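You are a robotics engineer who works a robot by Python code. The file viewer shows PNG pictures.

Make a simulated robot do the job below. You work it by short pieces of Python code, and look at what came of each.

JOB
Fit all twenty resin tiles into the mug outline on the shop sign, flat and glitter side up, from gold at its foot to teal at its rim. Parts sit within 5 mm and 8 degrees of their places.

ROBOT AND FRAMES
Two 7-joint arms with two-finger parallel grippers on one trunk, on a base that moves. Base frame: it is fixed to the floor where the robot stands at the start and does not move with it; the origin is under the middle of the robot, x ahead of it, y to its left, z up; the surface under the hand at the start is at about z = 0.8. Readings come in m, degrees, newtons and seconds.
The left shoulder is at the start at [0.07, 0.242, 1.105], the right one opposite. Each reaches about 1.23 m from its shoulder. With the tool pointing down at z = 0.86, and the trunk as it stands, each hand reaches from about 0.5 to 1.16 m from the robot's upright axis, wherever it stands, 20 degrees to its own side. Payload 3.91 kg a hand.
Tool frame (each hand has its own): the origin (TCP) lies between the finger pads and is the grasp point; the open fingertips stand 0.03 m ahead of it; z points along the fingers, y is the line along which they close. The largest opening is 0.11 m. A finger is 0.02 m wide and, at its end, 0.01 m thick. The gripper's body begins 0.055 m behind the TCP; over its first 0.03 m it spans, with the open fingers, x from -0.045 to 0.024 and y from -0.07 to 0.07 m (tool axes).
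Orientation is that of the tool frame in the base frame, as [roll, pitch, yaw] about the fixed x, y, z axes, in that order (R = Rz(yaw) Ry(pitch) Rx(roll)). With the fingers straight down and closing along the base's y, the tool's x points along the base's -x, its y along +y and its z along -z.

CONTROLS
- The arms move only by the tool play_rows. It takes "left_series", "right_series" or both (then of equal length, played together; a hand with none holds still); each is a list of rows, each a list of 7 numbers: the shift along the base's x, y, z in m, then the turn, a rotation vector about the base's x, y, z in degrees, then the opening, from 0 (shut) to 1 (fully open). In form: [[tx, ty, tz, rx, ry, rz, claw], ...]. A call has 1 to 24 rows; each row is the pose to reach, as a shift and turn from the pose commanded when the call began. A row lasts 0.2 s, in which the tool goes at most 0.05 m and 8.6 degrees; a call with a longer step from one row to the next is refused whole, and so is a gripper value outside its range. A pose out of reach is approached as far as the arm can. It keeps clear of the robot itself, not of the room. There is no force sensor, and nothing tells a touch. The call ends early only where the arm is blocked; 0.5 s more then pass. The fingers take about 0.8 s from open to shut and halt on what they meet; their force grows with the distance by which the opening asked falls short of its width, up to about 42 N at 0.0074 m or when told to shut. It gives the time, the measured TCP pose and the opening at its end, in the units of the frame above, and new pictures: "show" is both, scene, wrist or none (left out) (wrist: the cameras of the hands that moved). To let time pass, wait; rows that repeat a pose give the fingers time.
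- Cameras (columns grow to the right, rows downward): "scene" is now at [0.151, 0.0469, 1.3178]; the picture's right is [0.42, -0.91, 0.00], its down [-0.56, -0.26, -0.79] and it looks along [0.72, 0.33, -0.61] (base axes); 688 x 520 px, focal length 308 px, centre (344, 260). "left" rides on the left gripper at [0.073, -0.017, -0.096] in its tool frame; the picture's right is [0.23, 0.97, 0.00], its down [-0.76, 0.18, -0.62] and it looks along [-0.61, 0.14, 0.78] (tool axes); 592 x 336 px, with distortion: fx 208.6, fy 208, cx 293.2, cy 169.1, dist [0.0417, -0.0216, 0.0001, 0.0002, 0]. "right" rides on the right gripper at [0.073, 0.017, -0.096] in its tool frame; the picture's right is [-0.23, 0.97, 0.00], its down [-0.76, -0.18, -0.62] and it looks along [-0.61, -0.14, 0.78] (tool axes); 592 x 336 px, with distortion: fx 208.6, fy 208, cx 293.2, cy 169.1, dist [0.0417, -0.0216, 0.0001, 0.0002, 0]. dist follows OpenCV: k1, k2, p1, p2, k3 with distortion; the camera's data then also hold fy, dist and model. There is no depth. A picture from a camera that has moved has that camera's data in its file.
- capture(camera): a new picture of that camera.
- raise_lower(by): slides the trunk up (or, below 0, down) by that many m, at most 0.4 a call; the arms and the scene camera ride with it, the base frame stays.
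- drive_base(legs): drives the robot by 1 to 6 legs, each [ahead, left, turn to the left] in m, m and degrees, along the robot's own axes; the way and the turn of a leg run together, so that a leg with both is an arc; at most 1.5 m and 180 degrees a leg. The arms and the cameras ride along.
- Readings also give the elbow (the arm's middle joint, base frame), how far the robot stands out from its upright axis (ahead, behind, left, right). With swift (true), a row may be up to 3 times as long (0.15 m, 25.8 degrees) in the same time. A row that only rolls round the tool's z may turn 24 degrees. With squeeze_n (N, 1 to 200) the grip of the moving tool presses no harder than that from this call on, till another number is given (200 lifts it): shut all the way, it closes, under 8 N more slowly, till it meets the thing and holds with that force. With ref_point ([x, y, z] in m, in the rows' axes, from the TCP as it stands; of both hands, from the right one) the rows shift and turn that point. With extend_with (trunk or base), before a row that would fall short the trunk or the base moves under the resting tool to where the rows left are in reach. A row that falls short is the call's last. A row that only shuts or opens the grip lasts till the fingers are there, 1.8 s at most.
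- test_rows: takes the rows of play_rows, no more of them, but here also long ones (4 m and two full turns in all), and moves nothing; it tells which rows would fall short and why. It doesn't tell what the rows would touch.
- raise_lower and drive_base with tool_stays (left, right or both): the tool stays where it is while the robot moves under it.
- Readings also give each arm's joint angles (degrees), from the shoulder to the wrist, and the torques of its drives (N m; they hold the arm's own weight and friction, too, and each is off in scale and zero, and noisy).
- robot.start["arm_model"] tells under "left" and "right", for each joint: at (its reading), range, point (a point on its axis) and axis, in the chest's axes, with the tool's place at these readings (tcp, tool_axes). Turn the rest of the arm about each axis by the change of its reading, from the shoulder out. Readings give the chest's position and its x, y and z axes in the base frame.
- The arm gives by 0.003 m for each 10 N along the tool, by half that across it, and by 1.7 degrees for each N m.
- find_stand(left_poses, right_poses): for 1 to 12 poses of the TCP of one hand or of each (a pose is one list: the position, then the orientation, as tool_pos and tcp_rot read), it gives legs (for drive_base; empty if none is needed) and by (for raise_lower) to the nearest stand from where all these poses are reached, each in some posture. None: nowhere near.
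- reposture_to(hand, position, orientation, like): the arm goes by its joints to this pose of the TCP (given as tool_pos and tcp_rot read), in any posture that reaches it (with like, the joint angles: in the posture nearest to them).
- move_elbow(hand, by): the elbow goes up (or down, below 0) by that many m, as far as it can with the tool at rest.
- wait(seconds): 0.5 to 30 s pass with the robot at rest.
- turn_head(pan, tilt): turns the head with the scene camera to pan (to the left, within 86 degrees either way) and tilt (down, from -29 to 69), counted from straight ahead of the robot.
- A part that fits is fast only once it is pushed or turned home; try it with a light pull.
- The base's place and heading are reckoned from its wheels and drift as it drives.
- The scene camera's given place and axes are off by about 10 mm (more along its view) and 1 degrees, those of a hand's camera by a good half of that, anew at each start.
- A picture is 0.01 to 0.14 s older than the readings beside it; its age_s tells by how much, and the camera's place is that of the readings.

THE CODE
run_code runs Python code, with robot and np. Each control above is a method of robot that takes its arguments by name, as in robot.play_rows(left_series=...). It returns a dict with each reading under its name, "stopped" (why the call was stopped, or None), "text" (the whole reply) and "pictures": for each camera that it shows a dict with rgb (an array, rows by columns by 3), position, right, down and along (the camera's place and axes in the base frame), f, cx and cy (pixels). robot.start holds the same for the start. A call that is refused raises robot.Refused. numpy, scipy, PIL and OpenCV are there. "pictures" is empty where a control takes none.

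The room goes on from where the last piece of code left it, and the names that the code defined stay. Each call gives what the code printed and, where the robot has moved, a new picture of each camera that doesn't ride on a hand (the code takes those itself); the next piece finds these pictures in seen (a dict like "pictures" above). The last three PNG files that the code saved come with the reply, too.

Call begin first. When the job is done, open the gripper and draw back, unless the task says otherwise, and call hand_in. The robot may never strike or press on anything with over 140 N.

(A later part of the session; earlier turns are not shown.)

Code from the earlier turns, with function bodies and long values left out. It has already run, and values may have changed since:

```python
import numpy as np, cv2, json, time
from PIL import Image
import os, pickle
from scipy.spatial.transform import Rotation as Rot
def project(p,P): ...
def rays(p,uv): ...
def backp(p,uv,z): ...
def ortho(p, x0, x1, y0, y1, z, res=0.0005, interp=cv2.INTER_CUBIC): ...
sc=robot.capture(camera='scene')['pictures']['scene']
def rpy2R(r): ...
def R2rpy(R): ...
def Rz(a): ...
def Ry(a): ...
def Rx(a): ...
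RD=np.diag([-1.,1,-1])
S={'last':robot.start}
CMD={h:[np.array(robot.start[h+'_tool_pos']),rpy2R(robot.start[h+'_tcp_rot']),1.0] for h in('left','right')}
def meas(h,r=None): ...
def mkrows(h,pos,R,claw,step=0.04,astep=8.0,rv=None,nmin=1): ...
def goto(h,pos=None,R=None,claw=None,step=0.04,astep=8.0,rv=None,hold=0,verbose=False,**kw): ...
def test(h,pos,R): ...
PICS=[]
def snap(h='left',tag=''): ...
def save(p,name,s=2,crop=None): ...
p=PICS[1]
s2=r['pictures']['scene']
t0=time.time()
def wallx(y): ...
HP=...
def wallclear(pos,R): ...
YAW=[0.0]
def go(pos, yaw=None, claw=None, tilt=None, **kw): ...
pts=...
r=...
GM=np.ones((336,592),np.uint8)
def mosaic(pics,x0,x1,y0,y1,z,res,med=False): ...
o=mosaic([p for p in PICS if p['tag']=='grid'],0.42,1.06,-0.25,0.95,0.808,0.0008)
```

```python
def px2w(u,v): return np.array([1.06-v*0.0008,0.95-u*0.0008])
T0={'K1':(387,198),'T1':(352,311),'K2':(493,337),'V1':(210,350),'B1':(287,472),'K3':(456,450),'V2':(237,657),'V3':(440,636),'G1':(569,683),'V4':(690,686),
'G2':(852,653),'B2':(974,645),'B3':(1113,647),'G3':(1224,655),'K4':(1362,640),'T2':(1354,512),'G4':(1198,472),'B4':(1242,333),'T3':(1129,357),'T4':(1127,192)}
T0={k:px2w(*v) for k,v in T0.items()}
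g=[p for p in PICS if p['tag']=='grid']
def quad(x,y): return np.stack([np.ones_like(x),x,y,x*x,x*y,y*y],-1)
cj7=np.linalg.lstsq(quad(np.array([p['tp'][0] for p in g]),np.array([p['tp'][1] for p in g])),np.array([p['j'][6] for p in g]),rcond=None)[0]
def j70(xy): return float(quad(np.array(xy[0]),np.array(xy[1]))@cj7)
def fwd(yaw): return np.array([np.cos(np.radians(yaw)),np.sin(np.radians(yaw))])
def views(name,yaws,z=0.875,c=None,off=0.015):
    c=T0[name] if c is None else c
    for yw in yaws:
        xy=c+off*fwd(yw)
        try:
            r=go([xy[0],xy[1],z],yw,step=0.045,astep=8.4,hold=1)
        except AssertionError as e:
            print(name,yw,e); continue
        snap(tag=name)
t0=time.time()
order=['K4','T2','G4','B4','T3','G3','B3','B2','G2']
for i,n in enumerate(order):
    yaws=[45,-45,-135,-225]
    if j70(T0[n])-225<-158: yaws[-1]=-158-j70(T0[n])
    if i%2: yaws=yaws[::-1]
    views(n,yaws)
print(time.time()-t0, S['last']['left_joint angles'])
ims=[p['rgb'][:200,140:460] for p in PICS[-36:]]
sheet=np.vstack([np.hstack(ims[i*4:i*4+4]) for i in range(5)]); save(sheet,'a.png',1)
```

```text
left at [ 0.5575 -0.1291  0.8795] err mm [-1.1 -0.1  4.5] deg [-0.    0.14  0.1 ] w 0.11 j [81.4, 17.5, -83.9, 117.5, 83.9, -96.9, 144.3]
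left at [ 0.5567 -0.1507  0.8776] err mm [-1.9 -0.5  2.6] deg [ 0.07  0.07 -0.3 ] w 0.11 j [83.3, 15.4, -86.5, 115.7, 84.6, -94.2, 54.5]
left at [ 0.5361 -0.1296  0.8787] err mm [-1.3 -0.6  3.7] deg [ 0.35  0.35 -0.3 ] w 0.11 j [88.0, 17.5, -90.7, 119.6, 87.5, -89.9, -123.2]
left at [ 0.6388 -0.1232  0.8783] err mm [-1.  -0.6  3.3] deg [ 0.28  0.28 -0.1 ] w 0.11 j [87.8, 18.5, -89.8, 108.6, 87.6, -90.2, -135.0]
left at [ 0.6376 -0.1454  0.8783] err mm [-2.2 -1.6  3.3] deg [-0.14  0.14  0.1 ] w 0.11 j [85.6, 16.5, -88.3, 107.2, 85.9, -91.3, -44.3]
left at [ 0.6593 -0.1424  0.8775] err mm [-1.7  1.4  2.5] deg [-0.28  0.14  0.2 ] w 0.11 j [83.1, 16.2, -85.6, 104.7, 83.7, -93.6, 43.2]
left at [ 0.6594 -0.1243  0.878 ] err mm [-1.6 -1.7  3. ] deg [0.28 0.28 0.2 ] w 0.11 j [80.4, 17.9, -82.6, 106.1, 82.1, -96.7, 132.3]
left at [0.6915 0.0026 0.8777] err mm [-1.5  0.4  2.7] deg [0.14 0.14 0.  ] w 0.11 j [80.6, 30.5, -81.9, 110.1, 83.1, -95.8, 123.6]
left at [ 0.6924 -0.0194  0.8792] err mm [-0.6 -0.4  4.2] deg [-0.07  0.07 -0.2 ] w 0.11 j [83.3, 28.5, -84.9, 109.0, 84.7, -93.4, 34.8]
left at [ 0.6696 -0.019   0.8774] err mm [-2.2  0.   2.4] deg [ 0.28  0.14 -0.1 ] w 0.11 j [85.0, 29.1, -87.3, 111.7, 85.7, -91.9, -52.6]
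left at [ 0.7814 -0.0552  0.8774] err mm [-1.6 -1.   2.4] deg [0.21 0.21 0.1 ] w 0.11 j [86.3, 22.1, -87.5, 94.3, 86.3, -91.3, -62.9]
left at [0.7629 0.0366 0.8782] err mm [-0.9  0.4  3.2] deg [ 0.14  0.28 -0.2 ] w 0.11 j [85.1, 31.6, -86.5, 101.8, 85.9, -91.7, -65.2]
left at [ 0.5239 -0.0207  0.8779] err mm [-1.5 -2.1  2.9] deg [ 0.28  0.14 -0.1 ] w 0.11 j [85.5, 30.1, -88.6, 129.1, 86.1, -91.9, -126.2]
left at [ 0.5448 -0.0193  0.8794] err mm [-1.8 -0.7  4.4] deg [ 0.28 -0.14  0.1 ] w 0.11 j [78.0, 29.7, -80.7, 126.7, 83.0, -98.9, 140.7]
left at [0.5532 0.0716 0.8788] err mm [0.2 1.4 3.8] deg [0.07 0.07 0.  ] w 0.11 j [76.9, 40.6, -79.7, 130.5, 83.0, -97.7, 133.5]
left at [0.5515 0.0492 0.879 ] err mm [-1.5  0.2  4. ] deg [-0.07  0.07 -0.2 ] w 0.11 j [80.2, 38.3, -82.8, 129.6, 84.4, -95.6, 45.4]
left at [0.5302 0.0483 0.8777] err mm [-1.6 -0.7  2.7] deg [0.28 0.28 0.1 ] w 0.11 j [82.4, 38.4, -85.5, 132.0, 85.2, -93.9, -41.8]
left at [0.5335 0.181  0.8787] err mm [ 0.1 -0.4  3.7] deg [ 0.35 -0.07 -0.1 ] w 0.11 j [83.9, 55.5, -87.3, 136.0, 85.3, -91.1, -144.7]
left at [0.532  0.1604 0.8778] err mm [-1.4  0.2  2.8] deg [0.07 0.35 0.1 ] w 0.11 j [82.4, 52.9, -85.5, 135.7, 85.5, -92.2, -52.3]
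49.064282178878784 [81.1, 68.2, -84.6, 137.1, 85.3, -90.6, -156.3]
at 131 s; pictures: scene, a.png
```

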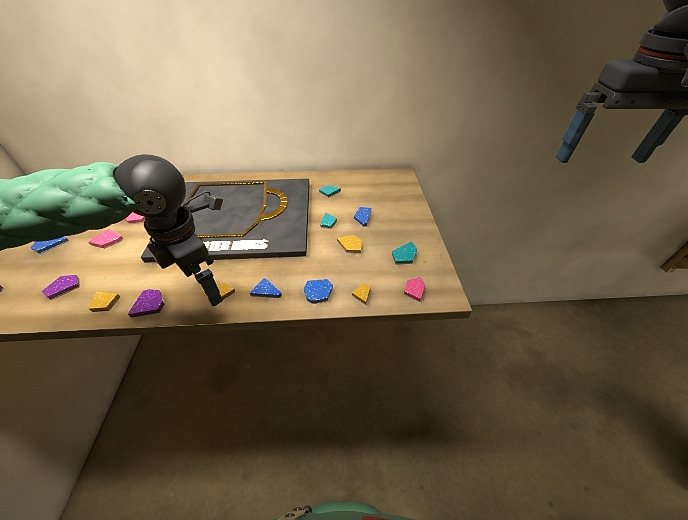

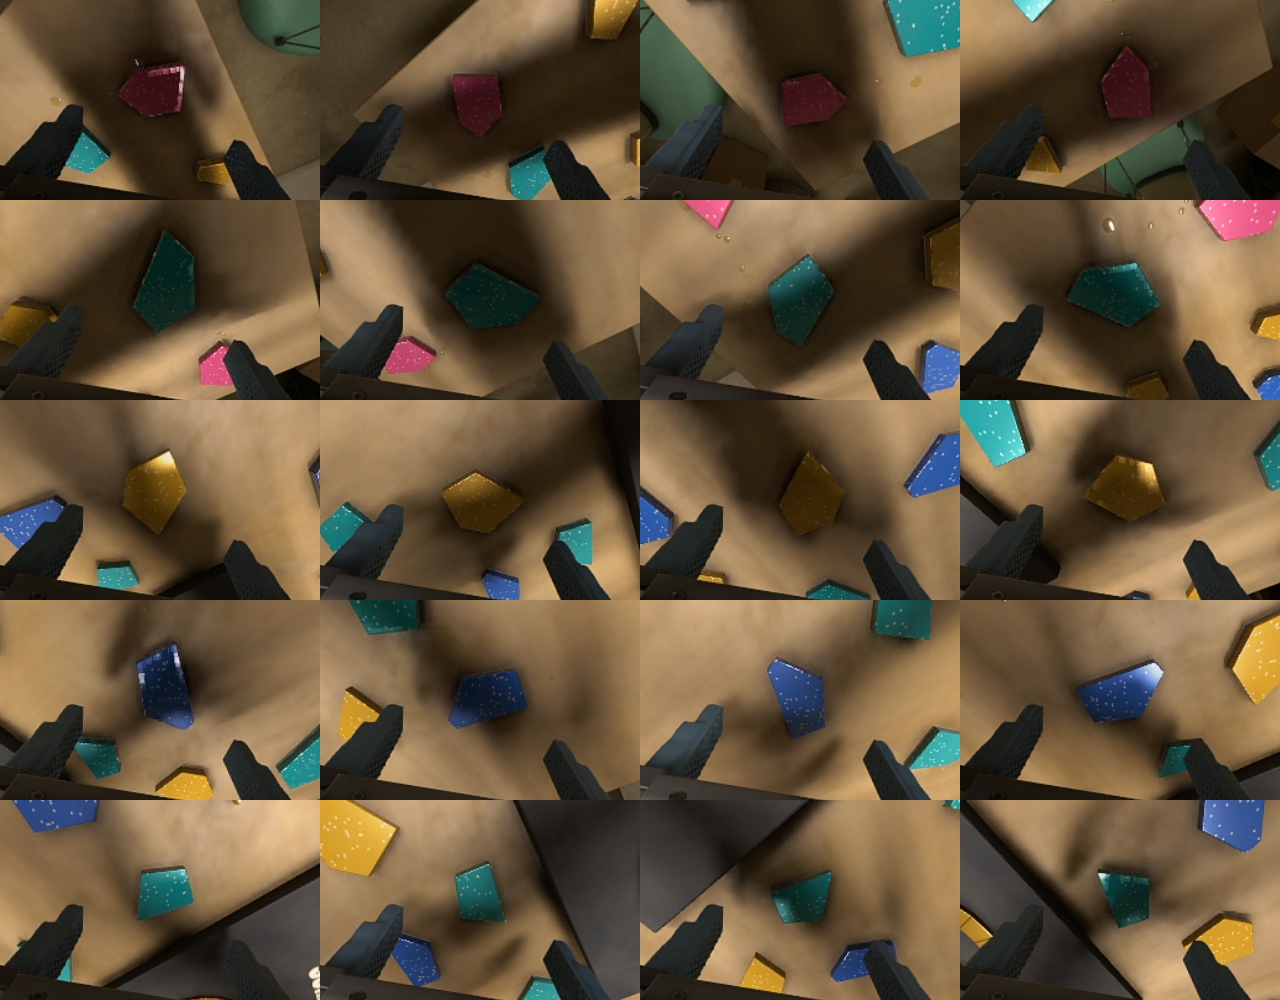

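```python
CMD['left'][0]=CMD['left'][0]+np.array([-0.0012,-0.0003,0.003])
t0=time.time()
order=['V4','G1','V3','V2','B1','K3','K2','T1','V1']
for i,n in enumerate(order):
    j0=j70(T0[n]); hi=min(120,155-j0); yaws=[hi,hi-90,hi-180,max(hi-270,-155-j0)]
    if i%2==0: yaws=yaws[::-1]
    views(n,yaws)
views('K1',[70,0,-70],off=-0.01)
print(time.time()-t0, S['last']['left_joint angles'])
# the outline
go([0.86,0.5,0.89],0)
for c,yaws in [((0.88,0.41),[-70,0,70]),((0.88,0.33),[70,0,-70]),((0.885,0.25),[-70,0,70]),((0.80,0.24),[90,0,-90,-180]),((0.72,0.25),[-180,-90,0,90]),((0.70,0.33),[90,0,-90,-180]),((0.72,0.41),[-180,-90,0,90]),((0.80,0.42),[90,0,-90,-180])]:
    views('sign',yaws,z=0.89,c=np.array(c))
go([0.8,0.3,0.9],0)
views('T4',[-70,0,70],off=0.0,z=0.88)
print(time.time()-t0)
def dump():
    pickle.dump(PICS,open('pics.pkl','wb'))
dump()
```

```text
K1 70 ('wall', np.float64(-0.003517229376317932))
K1 -70 ('wall', np.float64(-0.004344121594063721))
52.456159591674805 [70.5, 56.2, -61.3, 67.9, 75.4, -96.5, 8.1]
left at [0.7231 0.2357 0.8897] err mm [ 3.1  0.7 -0.3] deg [0.1 0.2 0. ] w 0.11 j [73.3, 51.0, -72.1, 111.9, 81.9, -98.0, -31.2]
left at [0.7012 0.3439 0.8874] err mm [ 1.2 -1.1 -2.6] deg [0.1 0.2 0. ] w 0.11 j [64.3, 60.2, -61.8, 113.6, 80.4, -99.9, 139.4]
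left at [0.8142 0.4168 0.8877] err mm [-0.8 -3.2 -2.3] deg [-0.   0.2  0. ] w 0.11 j [71.7, 57.0, -67.8, 95.1, 80.5, -97.1, 35.5]
97.45884418487549
at 301 s; pictures: scene
```

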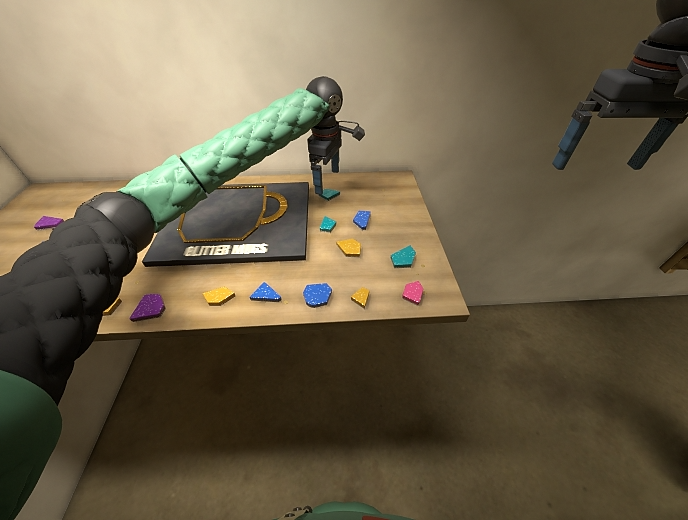

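```python
go([0.85,0.1,0.9],0); go([0.85,0.64,0.9],0)
views('K1',[70,-70],c=np.array([0.868,0.64]),off=0.0)
views('K1',[-30,30],c=np.array([0.875,0.64]),off=0.0)
go([0.75,0.45,0.95],0); dump()
def tileviews(n,z=0.808,half=0.045,res=0.0003,pics=None):
    c=T0[n]
    return [ortho(p,c[0]-half,c[0]+half-1e-9,c[1]-half,c[1]+half-1e-9,z,res) for p in (pics or PICS) if p['tag']==n][:4]
sheet=np.vstack([np.hstack(tileviews(n)) for n in ['K2','G1','B2','T1']]); save(sheet,'a.png',1)
```

```text
at 319 s; pictures: scene, a.png
```

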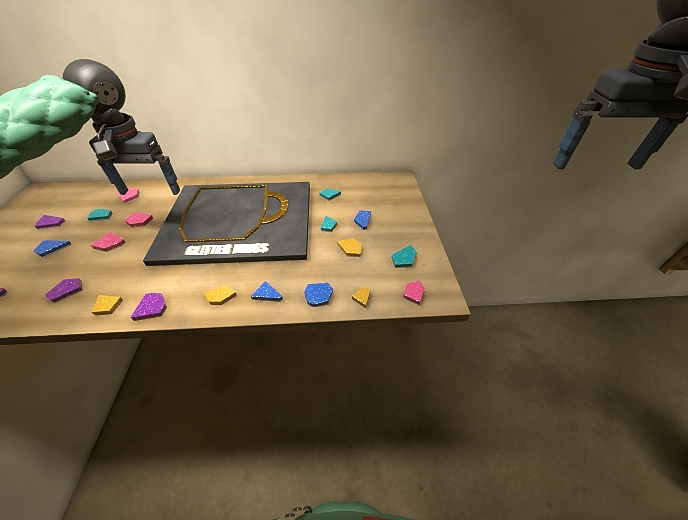

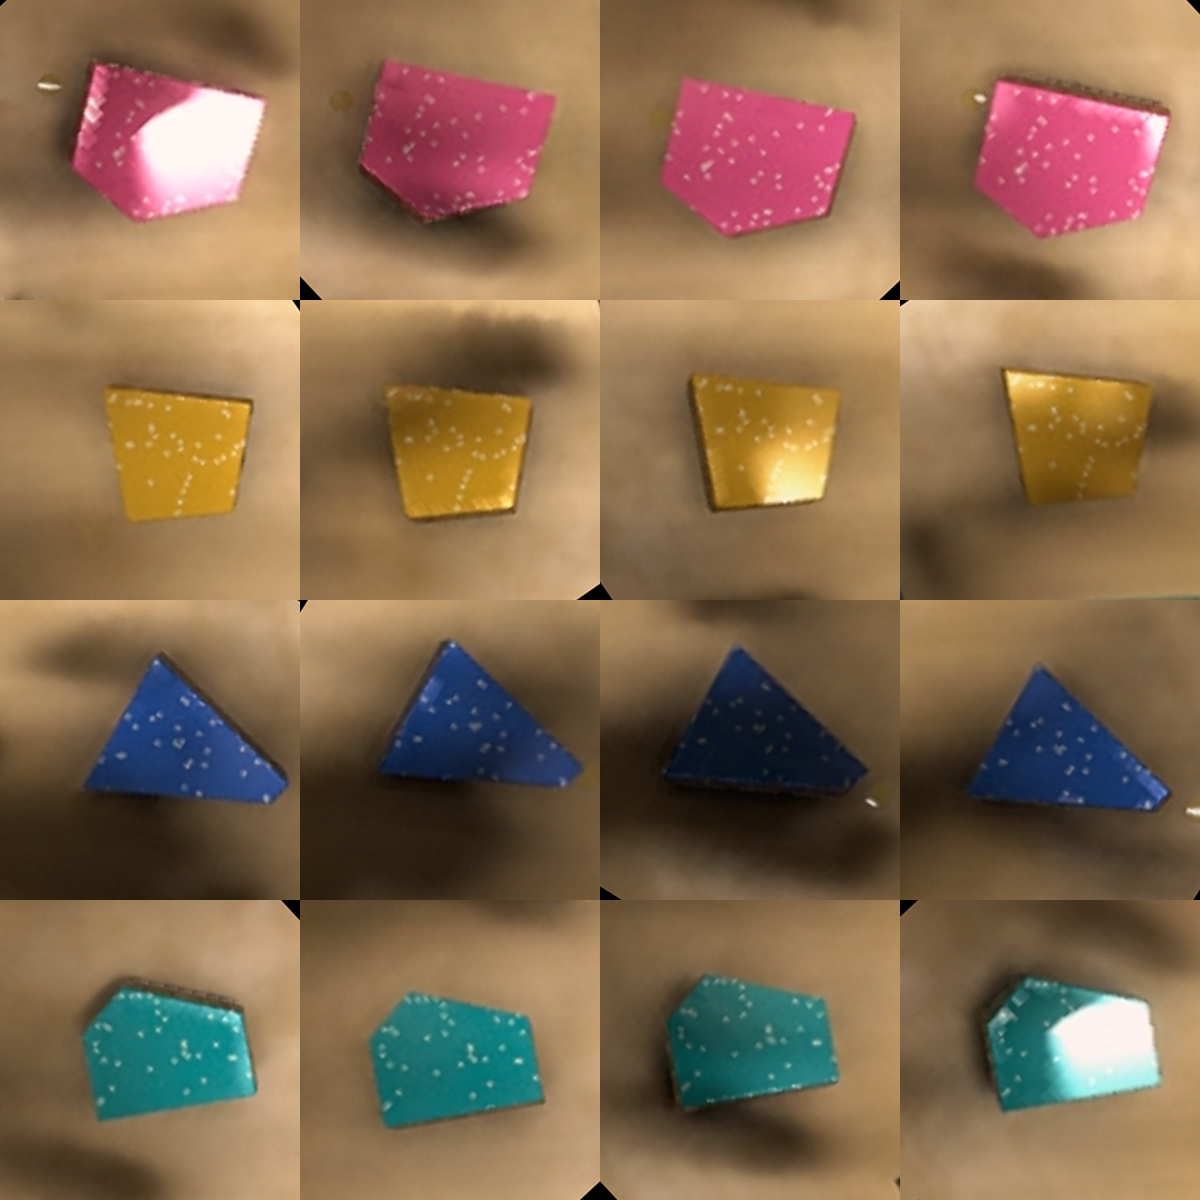

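```python
from scipy import ndimage as ndi
from scipy.spatial import cKDTree
from scipy.optimize import least_squares
import scipy.sparse as sp
def specks(p,thr=0.05):
    im=p['rgb'].astype(np.float32)
    m=np.log(im.min(2)+25)*0.5+0.5*np.log(im.mean(2)+25)
    d=cv2.GaussianBlur(m,(0,0),0.7)-cv2.GaussianBlur(m,(0,0),1.6)
    # blob test by Hessian
    s=cv2.GaussianBlur(m,(0,0),0.9)
    gy,gx=np.gradient(s); gxx=np.gradient(gx,axis=1); gyy=np.gradient(gy,axis=0); gxy=np.gradient(gx,axis=0)
    l1=(gxx+gyy)/2+np.sqrt(((gxx-gyy)/2)**2+gxy**2); l2=(gxx+gyy)-l1
    mx=(d==ndi.maximum_filter(d,3))&(d>thr)&(l1<0.3*l2)&(p.get('mask',GM)>0)
    mx[:2]=0;mx[-2:]=0;mx[:,:2]=0;mx[:,-2:]=0
    v,u=np.nonzero(mx)
    du=0.5*(d[v,u-1]-d[v,u+1])/(d[v,u-1]-2*d[v,u]+d[v,u+1]); dv=0.5*(d[v-1,u]-d[v+1,u])/(d[v-1,u]-2*d[v,u]+d[v+1,u])
    return np.stack([u+du,v+dv],1)
for p in PICS: p['sp']=specks(p,0.035)
def camR(p): return np.stack([p['right'],p['down'],p['along']],1)
def corr(p,he,dp=None):
    # he: rotvec(3, rad) and shift(3) in the nominal camera's frame
    Rn=camR(p); U,_,Vt=np.linalg.svd(Rn); Rn=U@Vt
    R=Rn@Rot.from_rotvec(he[:3]).as_matrix(); pos=p['position']+Rn@he[3:6]
    if dp is not None:
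        Rd=Rot.from_rotvec(dp[:3]).as_matrix(); R=Rd@R; pos=p['tp']+Rd@(pos-p['tp'])+dp[3:]
    q=dict(p); q['position']=pos; q['right'],q['down'],q['along']=R.T
    if len(he)>6:
        q['f']=p['f']*(1+he[6]); q['fy']=p['fy']*(1+he[6]); q['cx']=p['cx']+he[7]; q['cy']=p['cy']+he[8]
    return q
def vote(A,B,rng=0.012,tol=0.0005):
    D=(A[:,None]-B[None]).reshape(-1,2); D=D[np.abs(D).max(1)<rng]
    if len(D)<3: return None,0
    t=cKDTree(D); c=np.array([len(x) for x in t.query_ball_point(D,tol)]); i=c.argmax()
    return D[t.query_ball_point(D[i],tol)].mean(0),c[i]
rows=[]
for n in T0:
    idx=[i for i,p in enumerate(PICS) if p['tag']==n]
    W=[]
    for i in idx:
        w=backp(PICS[i],PICS[i]['sp'],0.808)[:,:2]; k=np.linalg.norm(w-T0[n],axis=1)<0.036; W.append((w[k],PICS[i]['sp'][k]))
    out=[]
    for a in range(len(idx)):
        for b in range(a):
            d,c=vote(W[a][0],W[b][0])
            out.append(c)
            if c>=8:
                dd,j=cKDTree(W[b][0]+d).query(W[a][0])
                for ia in np.nonzero(dd<0.0006)[0]: rows.append((idx[a],idx[b],*W[a][1][ia],*W[b][1][j[ia]]))
    print(n,[len(w[0]) for w in W],out)
rows=np.array(rows); print(len(rows))
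def pairres(x,rows):
    he=x[:6]; z=x[6]; A=np.zeros((len(rows),2)); B=A.copy()
    for i in np.unique(rows[:,:2]).astype(int):
        q=corr(PICS[i],he); k=rows[:,0]==i; A[k]=backp(q,rows[k,2:4],z)[:,:2]; k=rows[:,1]==i; B[k]=backp(q,rows[k,4:6],z)[:,:2]
    return (A-B).ravel()*1000
f=lambda x: np.r_[pairres(x,rows),x[:3]/0.01,x[3:6]/0.005,(x[6]-0.808)/0.005]
s=least_squares(f,np.r_[np.zeros(6),0.808],loss='soft_l1',f_scale=0.5,x_scale=0.001)
print(s.x, np.std(pairres(s.x,rows)))
```

```text
K1 [45, 50, 49, 44, 48] [np.int64(36), np.int64(33), np.int64(37), np.int64(30), np.int64(32), np.int64(29), np.int64(34), np.int64(37), np.int64(28), np.int64(31)]
T1 [38, 36, 38, 22] [np.int64(27), np.int64(30), np.int64(26), np.int64(13), np.int64(11), np.int64(12)]
K2 [28, 47, 42, 46] [np.int64(17), np.int64(18), np.int64(36), np.int64(16), np.int64(34), np.int64(37)]
V1 [34, 41, 36, 46] [np.int64(21), np.int64(20), np.int64(31), np.int64(22), np.int64(31), np.int64(34)]
B1 [34, 34, 37, 33] [np.int64(24), np.int64(26), np.int64(29), np.int64(26), np.int64(28), np.int64(32)]
K3 [32, 37, 35, 29] [np.int64(26), np.int64(23), np.int64(27), np.int64(20), np.int64(23), np.int64(21)]
V2 [43, 46, 45, 44] [np.int64(30), np.int64(31), np.int64(32), np.int64(35), np.int64(32), np.int64(30)]
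V3 [34, 37, 35, 35] [np.int64(25), np.int64(27), np.int64(28), np.int64(28), np.int64(28), np.int64(30)]
G1 [32, 35, 28, 27] [np.int64(28), np.int64(23), np.int64(25), np.int64(22), np.int64(23), np.int64(20)]
V4 [57, 60, 58, 62] [np.int64(47), np.int64(44), np.int64(44), np.int64(48), np.int64(49), np.int64(44)]
G2 [33, 38, 35, 33] [np.int64(24), np.int64(23), np.int64(29), np.int64(23), np.int64(28), np.int64(29)]
B2 [27, 33, 28, 31] [np.int64(21), np.int64(14), np.int64(15), np.int64(21), np.int64(22), np.int64(16)]
B3 [59, 57, 47, 49] [np.int64(37), np.int64(36), np.int64(31), np.int64(38), np.int64(35), np.int64(37)]
G3 [33, 30, 30, 34] [np.int64(18), np.int64(11), np.int64(12), np.int64(14), np.int64(13), np.int64(12)]
K4 [44, 29, 33, 29] [np.int64(19), np.int64(18), np.int64(20), np.int64(19), np.int64(21), np.int64(22)]
T2 [50, 50, 44, 47] [np.int64(30), np.int64(30), np.int64(32), np.int64(29), np.int64(32), np.int64(29)]
G4 [38, 41, 41, 50] [np.int64(21), np.int64(28), np.int64(25), np.int64(24), np.int64(22), np.int64(26)]
B4 [50, 45, 36, 39] [np.int64(27), np.int64(29), np.int64(32), np.int64(27), np.int64(31), np.int64(31)]
T3 [22, 30, 32, 27] [np.int64(19), np.int64(19), np.int64(19), np.int64(17), np.int64(18), np.int64(17)]
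T4 [33, 29, 32] [np.int64(24), np.int64(23), np.int64(24)]
3236
[ 0.00429082  0.00581985 -0.00891547 -0.00468194  0.0030074  -0.00919054
  0.80542794] 0.9048995304629575
at 319 s; pictures: none, as the robot has not moved
```

```python
HE=s.x[:6].copy(); ZT=s.x[6]
def cluster(P,tol=0.0004,minn=2):
    t=cKDTree(P); nb=t.query_ball_point(P,tol); o=np.argsort([-len(x) for x in nb]); used=np.zeros(len(P),bool); out=[]
    for i in o:
        if used[i]: continue
        k=[j for j in nb[i] if not used[j]]
        if len(k)>=minn:
            c=P[k].mean(0); out.append(c); used[t.query_ball_point(c,tol*2)]=True
    return np.array(out)
SP={}
for n in T0:
    W=[]
    for p in PICS:
        if p['tag']==n:
            w=backp(corr(p,HE),p['sp'],ZT)[:,:2]; W.append(w[np.linalg.norm(w-T0[n],axis=1)<0.042])
    ref=W[1]; al=[]; ds=[]
    for w in W:
        d,c=vote(ref,w,0.005); al.append(w+d); ds.append(d)
    SP[n]=cluster(np.vstack(al),minn=3 if len(W)>3 else 2)-np.mean(ds,0)
def collect(HE,ZT,DP=None,maxd=0.27):
    obs=[]
    for i,p in enumerate(PICS):
        if 'sp' not in p: continue
        q=corr(p,HE,None if DP is None else DP[i]); w=backp(q,p['sp'],ZT)[:,:2]
        off=0
        for n in T0:
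            c=np.r_[SP[n].mean(0),ZT]; u=project(q,c)
            if np.linalg.norm(c-q['position'])<maxd and 10<u[0]<580 and 5<u[1]<230 and (c-q['position'])@q['along']>0.05:
                k=np.nonzero(np.linalg.norm(w-c[:2],axis=1)<0.042)[0]
                if len(k)>=8:
                    d,cn=vote(SP[n],w[k],0.004 if DP is None else 0.0015,0.0005)
                    if cn>=8:
                        dd,j=cKDTree(w[k]+d).query(SP[n])
                        for a in np.nonzero(dd<0.0006)[0]: obs.append((i,off+a,*p['sp'][k[j[a]]]))
            off+=len(SP[n])
    return np.array(obs)
obs=collect(HE,ZT); print(len(obs),len(np.unique(obs[:,0])),len(PICS))
def BA(obs,HE,ZT,intr=False,sig_p=0.0005,sig_r=0.001,DP0=None):
    X0=np.vstack([SP[n] for n in T0]); N=len(X0); M=len(PICS)
    vi=obs[:,0].astype(int); pi=obs[:,1].astype(int)
    Rn=[]
    for p in PICS:
        U,_,Vt=np.linalg.svd(camR(p)); Rn.append(U@Vt)
    Rn=np.array(Rn); Cn=np.array([p['position'] for p in PICS]); Tp=np.array([p['tp'] for p in PICS])
    p0=PICS[0]
    def res(x):
        he=x[:9]; z=x[9]; tl=x[10:12]; dp=x[12:12+6*M].reshape(M,6); X=x[12+6*M:].reshape(N,2)
        R=Rn@Rot.from_rotvec(he[:3]).as_matrix(); C=Cn+Rn@he[3:6]
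        Rd=Rot.from_rotvec(dp[:,:3]).as_matrix(); R=Rd@R; C=Tp+np.einsum('nij,nj->ni',Rd,C-Tp)+dp[:,3:]
        P=np.c_[X,z+(X-[0.75,0.33])@tl][pi]; d=np.einsum('nji,nj->ni',R[vi],P-C[vi])
        cam=dict(position=np.zeros(3),right=np.eye(3)[0],down=np.eye(3)[1],along=np.eye(3)[2],dist=p0['dist'],f=p0['f']*(1+he[6]),fy=p0['fy']*(1+he[6]),cx=p0['cx']+he[7]*1000,cy=p0['cy']+he[8]*1000)
        e=(project(cam,d)-obs[:,2:])/0.2
        e=e/np.sqrt(np.sqrt(1+(e**2).sum(1,keepdims=True)/4))
        return np.r_[e.ravel(),(dp/np.r_[[sig_r]*3,[sig_p]*3]).ravel(),he[6:9]/np.array([0.02,0.003,0.003] if intr else [1e-6,1e-7,1e-7]),tl/0.01,((X-X0)/0.02).ravel()]
    x=np.r_[HE[:6],0,0,0,ZT,0,0,np.zeros(6*M) if DP0 is None else DP0.ravel(),X0.ravel()]
    no=len(obs); nx=len(x)
    # sparse Gauss-Newton with grouped finite differences
    for it in range(8):
        r0=res(x); I=[];J=[];V=[]; h=1e-6
        for k in range(12):
            y=x.copy(); y[k]+=h; g=(res(y)-r0)/h; nz=np.nonzero(g)[0]; I.append(nz);J.append(np.full(len(nz),k));V.append(g[nz])
        for k in range(6):
            y=x.copy(); y[12+k:12+6*M:6]+=h; g=(res(y)-r0)/h
            I.append(np.arange(2*no));J.append(12+6*np.repeat(vi,2)+k);V.append(g[:2*no])
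            ii=2*no+np.arange(M)*6+k; I.append(ii);J.append(12+6*np.arange(M)+k);V.append(g[ii])
        for k in range(2):
            y=x.copy(); y[12+6*M+k::2]+=h; g=(res(y)-r0)/h
            I.append(np.arange(2*no));J.append(12+6*M+2*np.repeat(pi,2)+k);V.append(g[:2*no])
            ii=2*no+6*M+5+np.arange(N)*2+k; I.append(ii);J.append(12+6*M+2*np.arange(N)+k);V.append(g[ii])
        Jm=sp.csr_matrix((np.concatenate(V),(np.concatenate(I),np.concatenate(J))),shape=(len(r0),nx))
        H=(Jm.T@Jm).toarray(); dx=np.linalg.solve(H,-Jm.T@r0); x=x+dx
    cov=np.sqrt(np.diag(np.linalg.inv(H))[:12])
    r0=res(x); dp=x[12:12+6*M].reshape(M,6); u=np.unique(vi)
    print('he',np.round(np.degrees(x[:3]),3),np.round(x[3:6]*1000,2),'intr',x[6],x[7:9]*1000,'z',x[9],'tilt',x[10:12]); print('sd',np.round(cov*1000,3))
    print('px rms',np.std(r0[:2*no])*0.2,'dp std deg',np.round(np.degrees(dp[u,:3].std(0)),3),'mm',np.round(dp[u,3:].std(0)*1000,2))
    return x,dp,x[12+6*M:].reshape(N,2)
x,DP,X=BA(obs,HE,ZT)
x2,DP2,X2=BA(obs,HE,ZT,intr=True)
```

```text
4726 105 136
he [-0.351  0.395 -0.35 ] [   -7.21   913.49 -1151.38] intr 1.9698152455714142e-09 [-8.89842854e-07 -3.04841209e-07] z 2.2680805028237456 tilt [-0.00103918 -0.0012736 ]
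sd [4.2700e-01 3.4500e-01 3.5100e-01 1.4500e-01 1.1695e+01 1.4659e+01
 1.0000e-03 0.0000e+00 0.0000e+00 1.8747e+01 3.6900e-01 2.6100e-01]
px rms 0.48006465540244214 dp std deg [0.127 0.132 0.067] mm [0.66 0.63 0.7 ]
he [ 0.328  0.4   -0.327] [   -7.97   956.77 -1203.13] intr -0.00988749332348137 [-0.72488832 -2.59369499] z 2.337491708161784 tilt [-0.00130108 -0.00108886]
sd [ 1.494  0.364  0.362  0.169 11.902 14.909  1.799  0.1    0.314 19.082
  0.376  0.267]
px rms 0.4946718059051043 dp std deg [0.129 0.132 0.067] mm [0.63 0.6  0.73]
at 319 s; pictures: none, as the robot has not moved
```

```python
n0=len(PICS)
for n,yaw in [('K3',0),('B2',-90),('G1',90)]:
    c=T0[n]; go([c[0],c[1],0.91],yaw)
    for tx,ty in [(0,-30),(25,0),(0,12),(-18,0),(-15,-25),(20,-25)]:
        R=Rx(tx)@Ry(ty)@Rz(yaw)@RD
        d=R@np.array([-0.35,0.08,0.93]); cam=np.r_[c,0.805]-d/np.linalg.norm(d)*0.19
        pos=cam-R@np.array([0.073,-0.017,-0.096])
        tips=pos+np.array([[0,0.065,0.03],[0,-0.065,0.03],[0.11,0,-0.09]])@R.T
        if tips[:,2].min()<0.845: pos[2]+=0.845-tips[:,2].min()
        t=test('left',pos,R)['text']
        if 'every row' not in t: print(n,tx,ty,t[:100]); continue
        goto('left',pos,R,hold=2); p=snap(tag='tilt'); p['sp']=specks(p,0.035)
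    goto('left',[c[0],c[1],0.92],Rz(yaw)@RD)
go([0.7,0.45,0.95],0); dump()
ims=[p['rgb'][:200,140:460] for p in PICS[n0:]]; ims+=[ims[0]*0]*(20-len(ims))
save(np.vstack([np.hstack(ims[i*4:i*4+4]) for i in range(5)]),'a.png',1)
```

```text
left at [0.5454 0.1688 0.9081] err mm [ 1.4 -2.  -1.9] deg [ 0.2 -0.  -0. ] w 0.11 j [68.0, 51.1, -67.2, 134.4, 83.2, -103.2, -10.3]
B2 0 -30 left hand would fall short: row 1 (row 1: joint 4 at its end (1 is at the shoulder); short by 0.015 
left at [0.5476 0.1915 0.8824] err mm [ 1.8  1.6 -1.8] deg [0.2  0.19 0.04] w 0.11 j [81.4, 63.4, -87.1, 134.5, 89.7, -72.4, -19.9]
B2 -15 -25 left hand would fall short: row 1 (row 1: joint 4 at its end (1 is at the shoulder); short by 0.011 
left at [0.4785 0.5179 0.8953] err mm [ 0.8 -1.8 -2.5] deg [-0.1  -0.1   0.13] w 0.11 j [70.9, 107.7, -83.2, 136.2, 85.3, -48.7, 122.9]
G1 20 -25 left hand would fall short: row 1 (row 1: joint 4 at its end (1 is at the shoulder); short by 0.013
at 363 s; pictures: scene, a.png
```

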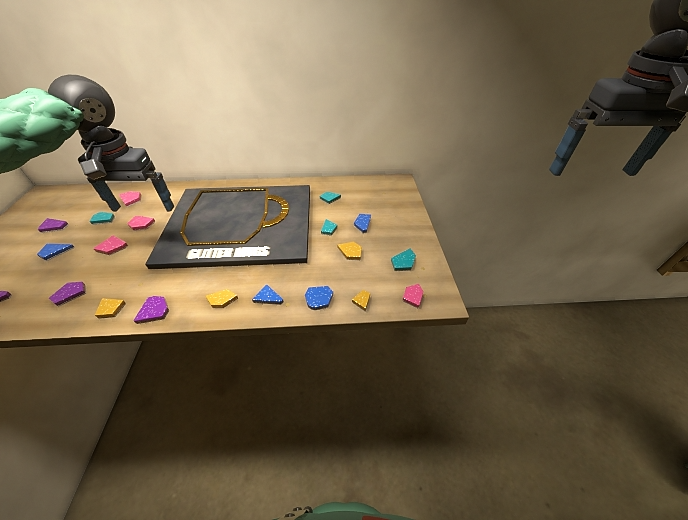

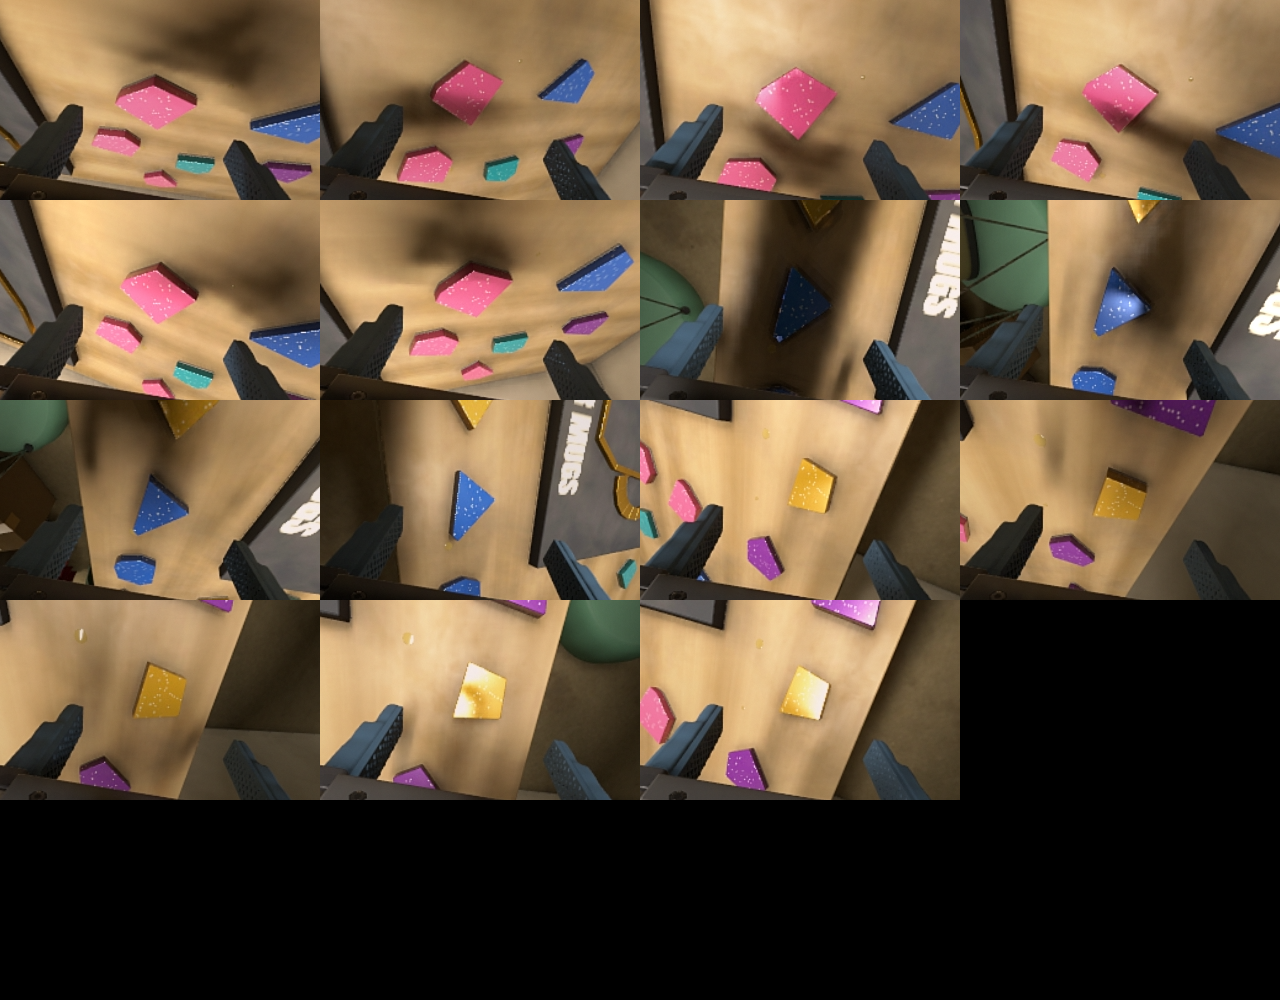

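```python
obs=collect(HE,ZT); print(len(obs),len(np.unique(obs[:,0])),len(PICS))
x,DP,X=BA(obs,HE,ZT)
def perview(x,DP,X,obs,show=True):
    E=np.zeros((len(obs),2))
    for i in np.unique(obs[:,0]).astype(int):
        k=obs[:,0]==i; P=X[obs[k,1].astype(int)]; P=np.c_[P,x[9]+(P-[0.75,0.33])@x[10:12]]
        E[k]=project(corr(PICS[i],np.r_[x[:7],x[7:9]*1000],DP[i]),P)-obs[k,2:]
        if show: print(i,PICS[i]['tag'],k.sum(),np.round(np.sqrt((E[k]**2).mean()),2),np.round(np.degrees(DP[i,:3]),2),np.round(DP[i,3:]*1000,1))
    return E
E=perview(x,DP,X,obs)
```

```text
5012 115 151
he [-0.256  0.365 -0.236] [ -4.94   4.47 -12.08] intr 7.03346831081774e-09 [-9.04367022e-07 -4.74682404e-07] z 0.8114000648825878 tilt [-0.00079175 -0.00019328]
sd [0.367 0.268 0.234 0.069 0.295 0.363 0.001 0.    0.    0.455 0.316 0.198]
px rms 0.3281641841715393 dp std deg [0.031 0.026 0.045] mm [0.57 0.6  0.62]
0  55 2.04 [0.   0.01 0.08] [-0.4  0.2  0.5]
3 grid 23 0.17 [ 0.02 -0.01 -0.  ] [ 0.6  0.5 -0. ]
4 grid 44 0.19 [ 0.04 -0.    0.05] [ 0.   0.  -1.1]
5 grid 22 0.17 [ 0.03  0.02 -0.01] [-0.6  0.8 -0.1]
6 grid 25 0.15 [ 0.02 -0.04  0.01] [1.6 0.7 0.6]
7 grid 20 0.19 [ 0.01 -0.03  0.01] [1.1 0.3 0.6]
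8 grid 19 0.17 [-0.   -0.02 -0.02] [ 0.7 -0.4  0.1]
9 grid 34 0.17 [-0.01  0.    0.03] [ 0.1 -0.1  0.1]
10 grid 46 0.23 [-0.04  0.   -0.02] [ 0.5 -1.  -0.4]
14 grid 78 0.7 [-0.02 -0.02 -0.03] [ 0.5 -0.3 -0.2]
15 grid 38 0.16 [-0.   -0.01 -0.  ] [ 0.4 -0.1 -0.2]
19 grid 11 0.15 [ 0.01 -0.01 -0.  ] [0.4 0.1 0.3]
20 grid 48 0.14 [ 0.04  0.01 -0.13] [-0.2 -0.1 -0.5]
21 grid 17 0.22 [-0.01  0.    0.  ] [-0.1 -0.4  0.3]
22 grid 38 0.18 [-0.01 -0.03 -0.03] [ 1.  -0.6 -1.3]
23 grid 20 0.19 [ 0.01 -0.   -0.01] [0.1 0.2 0. ]
24 grid 41 0.74 [ 0.02 -0.03 -0.  ] [1.1 0.1 1. ]
25 grid 25 0.15 [-0.04 -0.03  0.  ] [ 0.9 -1.4 -0.2]
26 grid 19 1.14 [-0.01 -0.    0.01] [-0.  -0.4 -0.2]
27 K4 19 0.12 [ 0.01  0.   -0.  ] [-0.2  0.5 -0. ]
28 K4 30 0.12 [ 0.   -0.01  0.02] [0.3 0.3 0.2]
29 K4 39 0.19 [0.   0.02 0.08] [0.  0.8 0.6]
30 K4 41 1.64 [ 0.02 -0.03 -0.05] [0.1 0.8 0.6]
31 T2 29 0.13 [0.01 0.01 0.02] [-0.3  0.5 -0.5]
32 T2 57 0.53 [ 0.04 -0.02  0.05] [-0.1 -0.8 -1.2]
33 T2 50 0.77 [0.04 0.   0.01] [-0.5  0.4 -0. ]
34 T2 40 0.15 [-0.01 -0.02 -0.05] [ 0.4  0.5 -0.6]
35 G4 84 1.47 [0.07 0.08 0.06] [0.4 0.8 0.2]
36 G4 43 1.7 [-0.06  0.07 -0.01] [ 0.  -0.2  1.5]
37 G4 86 1.19 [ 0.   -0.03  0.01] [-1.   0.1  1.1]
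38 G4 67 1.28 [-0.02  0.01  0.1 ] [-0.2 -0.6 -0.1]
39 B4 55 0.6 [-0.03 -0.02 -0.  ] [ 0.4 -0.5  0.1]
40 B4 40 0.18 [-0.01  0.   -0.02] [-0.5  0.1 -0.1]
41 B4 46 0.25 [ 0.02 -0.01  0.02] [-0.3 -0.4 -0.1]
42 B4 50 0.41 [-0.    0.01  0.04] [ 0.8 -0.7  0.5]
43 T3 19 0.08 [ 0.01  0.   -0.01] [0.  0.6 0. ]
44 T3 56 0.14 [ 0.05  0.03 -0.02] [-1.3  0.3  0.1]
45 T3 19 0.11 [-0.01  0.01  0.  ] [-0.5 -0.6  0.2]
46 T3 27 0.16 [-0.02  0.01 -0.03] [-0.1 -0.8 -0.2]
47 G3 26 0.16 [-0.04 -0.    0.02] [-0.2 -1.6 -0.6]
48 G3 38 0.16 [-0.02  0.01 -0.04] [ 1.  -2.  -0.4]
49 G3 46 0.86 [-0.    0.    0.05] [0.3 0.2 0.4]
50 G3 62 1.54 [-0.13 -0.05  0.03] [-0.3  0.5  0.8]
51 B3 51 0.12 [0.01 0.01 0.  ] [-0.4  0.1  0. ]
52 B3 54 0.29 [-0.04 -0.02  0.02] [ 0.2 -0.1  0.3]
53 B3 65 1.01 [-0.03  0.    0.01] [ 0.3  0.4 -0.8]
54 B3 47 0.12 [ 0.   -0.   -0.05] [ 0.6  0.7 -0.7]
55 B2 50 0.4 [0.04 0.   0.04] [0.1 0.4 0.2]
56 B2 34 0.12 [-0.    0.   -0.05] [-0.   0.5 -0.2]
57 B2 39 0.14 [ 0.06  0.   -0.1 ] [-0.7  0.7  0.2]
58 B2 31 0.11 [ 0.02 -0.    0.02] [ 0.7 -0.2  0.5]
59 G2 24 0.12 [ 0.01  0.01 -0.01] [-0.3  0.2  0.2]
60 G2 41 0.14 [ 0.06 -0.   -0.02] [ 0.3  0.5 -1.3]
61 G2 38 0.12 [0.03 0.   0.02] [-0.2  0.6 -1.1]
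62 G2 30 0.12 [-0.    0.    0.01] [ 0.3 -0.5 -0.3]
63 V4 99 0.31 [ 0.01  0.01 -0.06] [0.3 0.3 0.3]
64 V4 48 0.09 [-0.03 -0.01  0.01] [ 0.1 -1.7  0.1]
65 V4 84 0.69 [ 0.02 -0.   -0.07] [-0.2 -0.2 -0.6]
66 V4 58 0.12 [0.01 0.02 0.02] [-0.4  0.7 -0.2]
67 G1 34 0.12 [-0.01  0.01  0.03] [-0.   0.1 -0. ]
68 G1 70 0.11 [ 0.04 -0.01 -0.01] [-0.5 -0.8 -0.9]
69 G1 48 0.16 [ 0.01 -0.02  0.11] [ 1.7  1.1 -0.7]
70 G1 35 0.17 [-0.04 -0.   -0.03] [-0.2  0.1  0.7]
71 V3 26 0.11 [ 0.01 -0.01  0.  ] [0.4 1.  0.1]
72 V3 49 1.16 [ 0.02 -0.01  0.07] [-0.7  0.3  0.5]
73 V3 28 0.1 [0.01 0.01 0.01] [-0.7  0.6 -0.2]
74 V3 75 1.5 [ 0.02 -0.02  0.08] [-0.4  0.1  1.2]
75 V2 33 0.09 [ 0.02 -0.01  0.02] [1.1 0.2 0.4]
76 V2 34 0.09 [ 0.02  0.02 -0.03] [-1.   0.4 -0.5]
77 V2 32 0.1 [-0.01 -0.01  0.02] [ 0.4 -0.2  0.1]
78 V2 33 0.09 [-0.02 -0.   -0.03] [ 0.2 -1.2 -0. ]
79 B1 37 0.79 [-0.   -0.03  0.13] [0.5 0.2 1.3]
80 B1 50 0.61 [0.   0.   0.02] [-0.6  0.2 -0.2]
81 B1 57 1.57 [-0.11 -0.05 -0.02] [-0.3 -0.1  1. ]
82 B1 81 1.08 [ 0.03 -0.04  0.02] [0.2 0.3 0.5]
83 K3 45 0.59 [ 0.03 -0.05 -0.04] [-0.1  0.1  1.6]
84 K3 34 0.14 [0.01 0.03 0.01] [ 0.4  0.  -0.4]
85 K3 81 1.02 [-0.04  0.1  -0.09] [ 0.  -1.4  0.9]
86 K3 53 0.29 [-0.02 -0.02 -0.11] [-0.   0.2 -0.9]
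87 K2 17 0.17 [-0.02 -0.01 -0.04] [ 0.6 -1.6 -0.1]
88 K2 72 0.44 [ 0.02 -0.02 -0.06] [-0.4  0.3 -0.6]
89 K2 53 0.15 [ 0.01 -0.   -0.08] [-0.4 -0.1 -0.4]
90 K2 89 0.46 [ 0.    0.06 -0.04] [ 0.4 -0.8 -0.7]
91 T1 46 0.12 [ 0.02 -0.    0.03] [-1.  -0.7 -0.4]
92 T1 50 0.15 [ 0.03 -0.   -0.07] [ 0.6  0.5 -0.9]
93 T1 76 0.33 [-0.   -0.07  0.04] [-0.3 -0.1  0.6]
94 T1 70 0.51 [-0.    0.07  0.04] [ 0.8  0.4 -1.5]
95 V1 20 0.17 [0.01 0.01 0.  ] [-0.6  1.2 -0.2]
96 V1 57 0.67 [ 0.    0.01 -0.03] [-0.3  0.2  0.4]
97 V1 81 1.73 [-0.11 -0.05 -0.02] [-0.6  0.6  0.7]
98 V1 51 0.51 [-0.   -0.    0.03] [-0.   0.8  0.1]
99 K1 56 0.12 [-0.01 -0.01  0.11] [-0.7 -0.4 -1. ]
101 sign 22 2.2 [0.   0.02 0.04] [-1.1  0.   0.1]
114 sign 21 2.56 [0.01 0.06 0.01] [-1.1 -0.   1.1]
117 sign 25 2.24 [-0.01  0.01  0.01] [-0.3 -0.3  0.3]
121 sign 22 1.27 [ 0.03 -0.   -0.02] [0.1 0.6 0.4]
126 sign 46 0.18 [-0.02 -0.01 -0.03] [ 0.2 -0.  -0.5]
128 sign 34 0.14 [ 0.01  0.01 -0.05] [0.1 0.6 0.3]
129 T4 59 0.78 [0.02 0.   0.03] [-0.5  0.   0.4]
130 T4 23 0.09 [0.01 0.01 0.01] [-0.5  0.5 -0.2]
131 T4 42 0.85 [-0.    0.03  0.02] [ 0.2 -0.1  1.2]
132 K1 69 0.34 [ 0.05  0.01 -0.01] [ 0.2  0.1 -0.8]
133 K1 51 0.15 [ 0.02 -0.01  0.01] [-0.3  0.4 -1.1]
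134 K1 82 0.53 [ 0.01 -0.03 -0.1 ] [ 0.1 -0.3  0.4]
135 K1 72 0.16 [-0.09 -0.04  0.06] [-0.6  0.3 -0.2]
137 tilt 37 0.31 [-0.03  0.01  0.01] [-1.1 -0.3  0.1]
138 tilt 63 0.18 [ 0.05  0.03 -0.09] [-0.2  0.6 -0.6]
139 tilt 62 0.28 [0.07 0.02 0.03] [-0.4 -0.   0.7]
140 tilt 20 1.5 [-0.   -0.   -0.01] [ 0.4 -0.3  0.1]
143 tilt 19 0.61 [-0.01 -0.02  0.01] [ 1.1 -0.2  0.1]
144 tilt 14 0.13 [0. 0. 0.] [-0.4  0.3 -0.3]
145 tilt 14 1.3 [ 0.02 -0.01  0.  ] [0.5 0.9 0.1]
148 tilt 24 0.14 [-0.01  0.    0.  ] [ 0.1 -0.3 -0.6]
149 tilt 14 0.95 [-0.   -0.    0.01] [ 0.1 -0.4 -0. ]
150 tilt 19 0.42 [ 0.   -0.02 -0.01] [1.2 0.4 0.3]
at 363 s; pictures: none, as the robot has not moved
```

```python
def plotres(obs,E):
    im=np.full((336*2,592*2,3),255,np.uint8)
    for o_,e in zip(obs,E):
        a=(int(o_[2]*2),int(o_[3]*2)); b=(int(o_[2]*2+e[0]*10),int(o_[3]*2+e[1]*10)); cv2.line(im,a,b,(255,0,0),1); cv2.circle(im,a,1,(0,0,0),-1)
    save(im,'a.png',1)
plotres(obs,E)
```

```text
at 363 s; pictures: a.png
```

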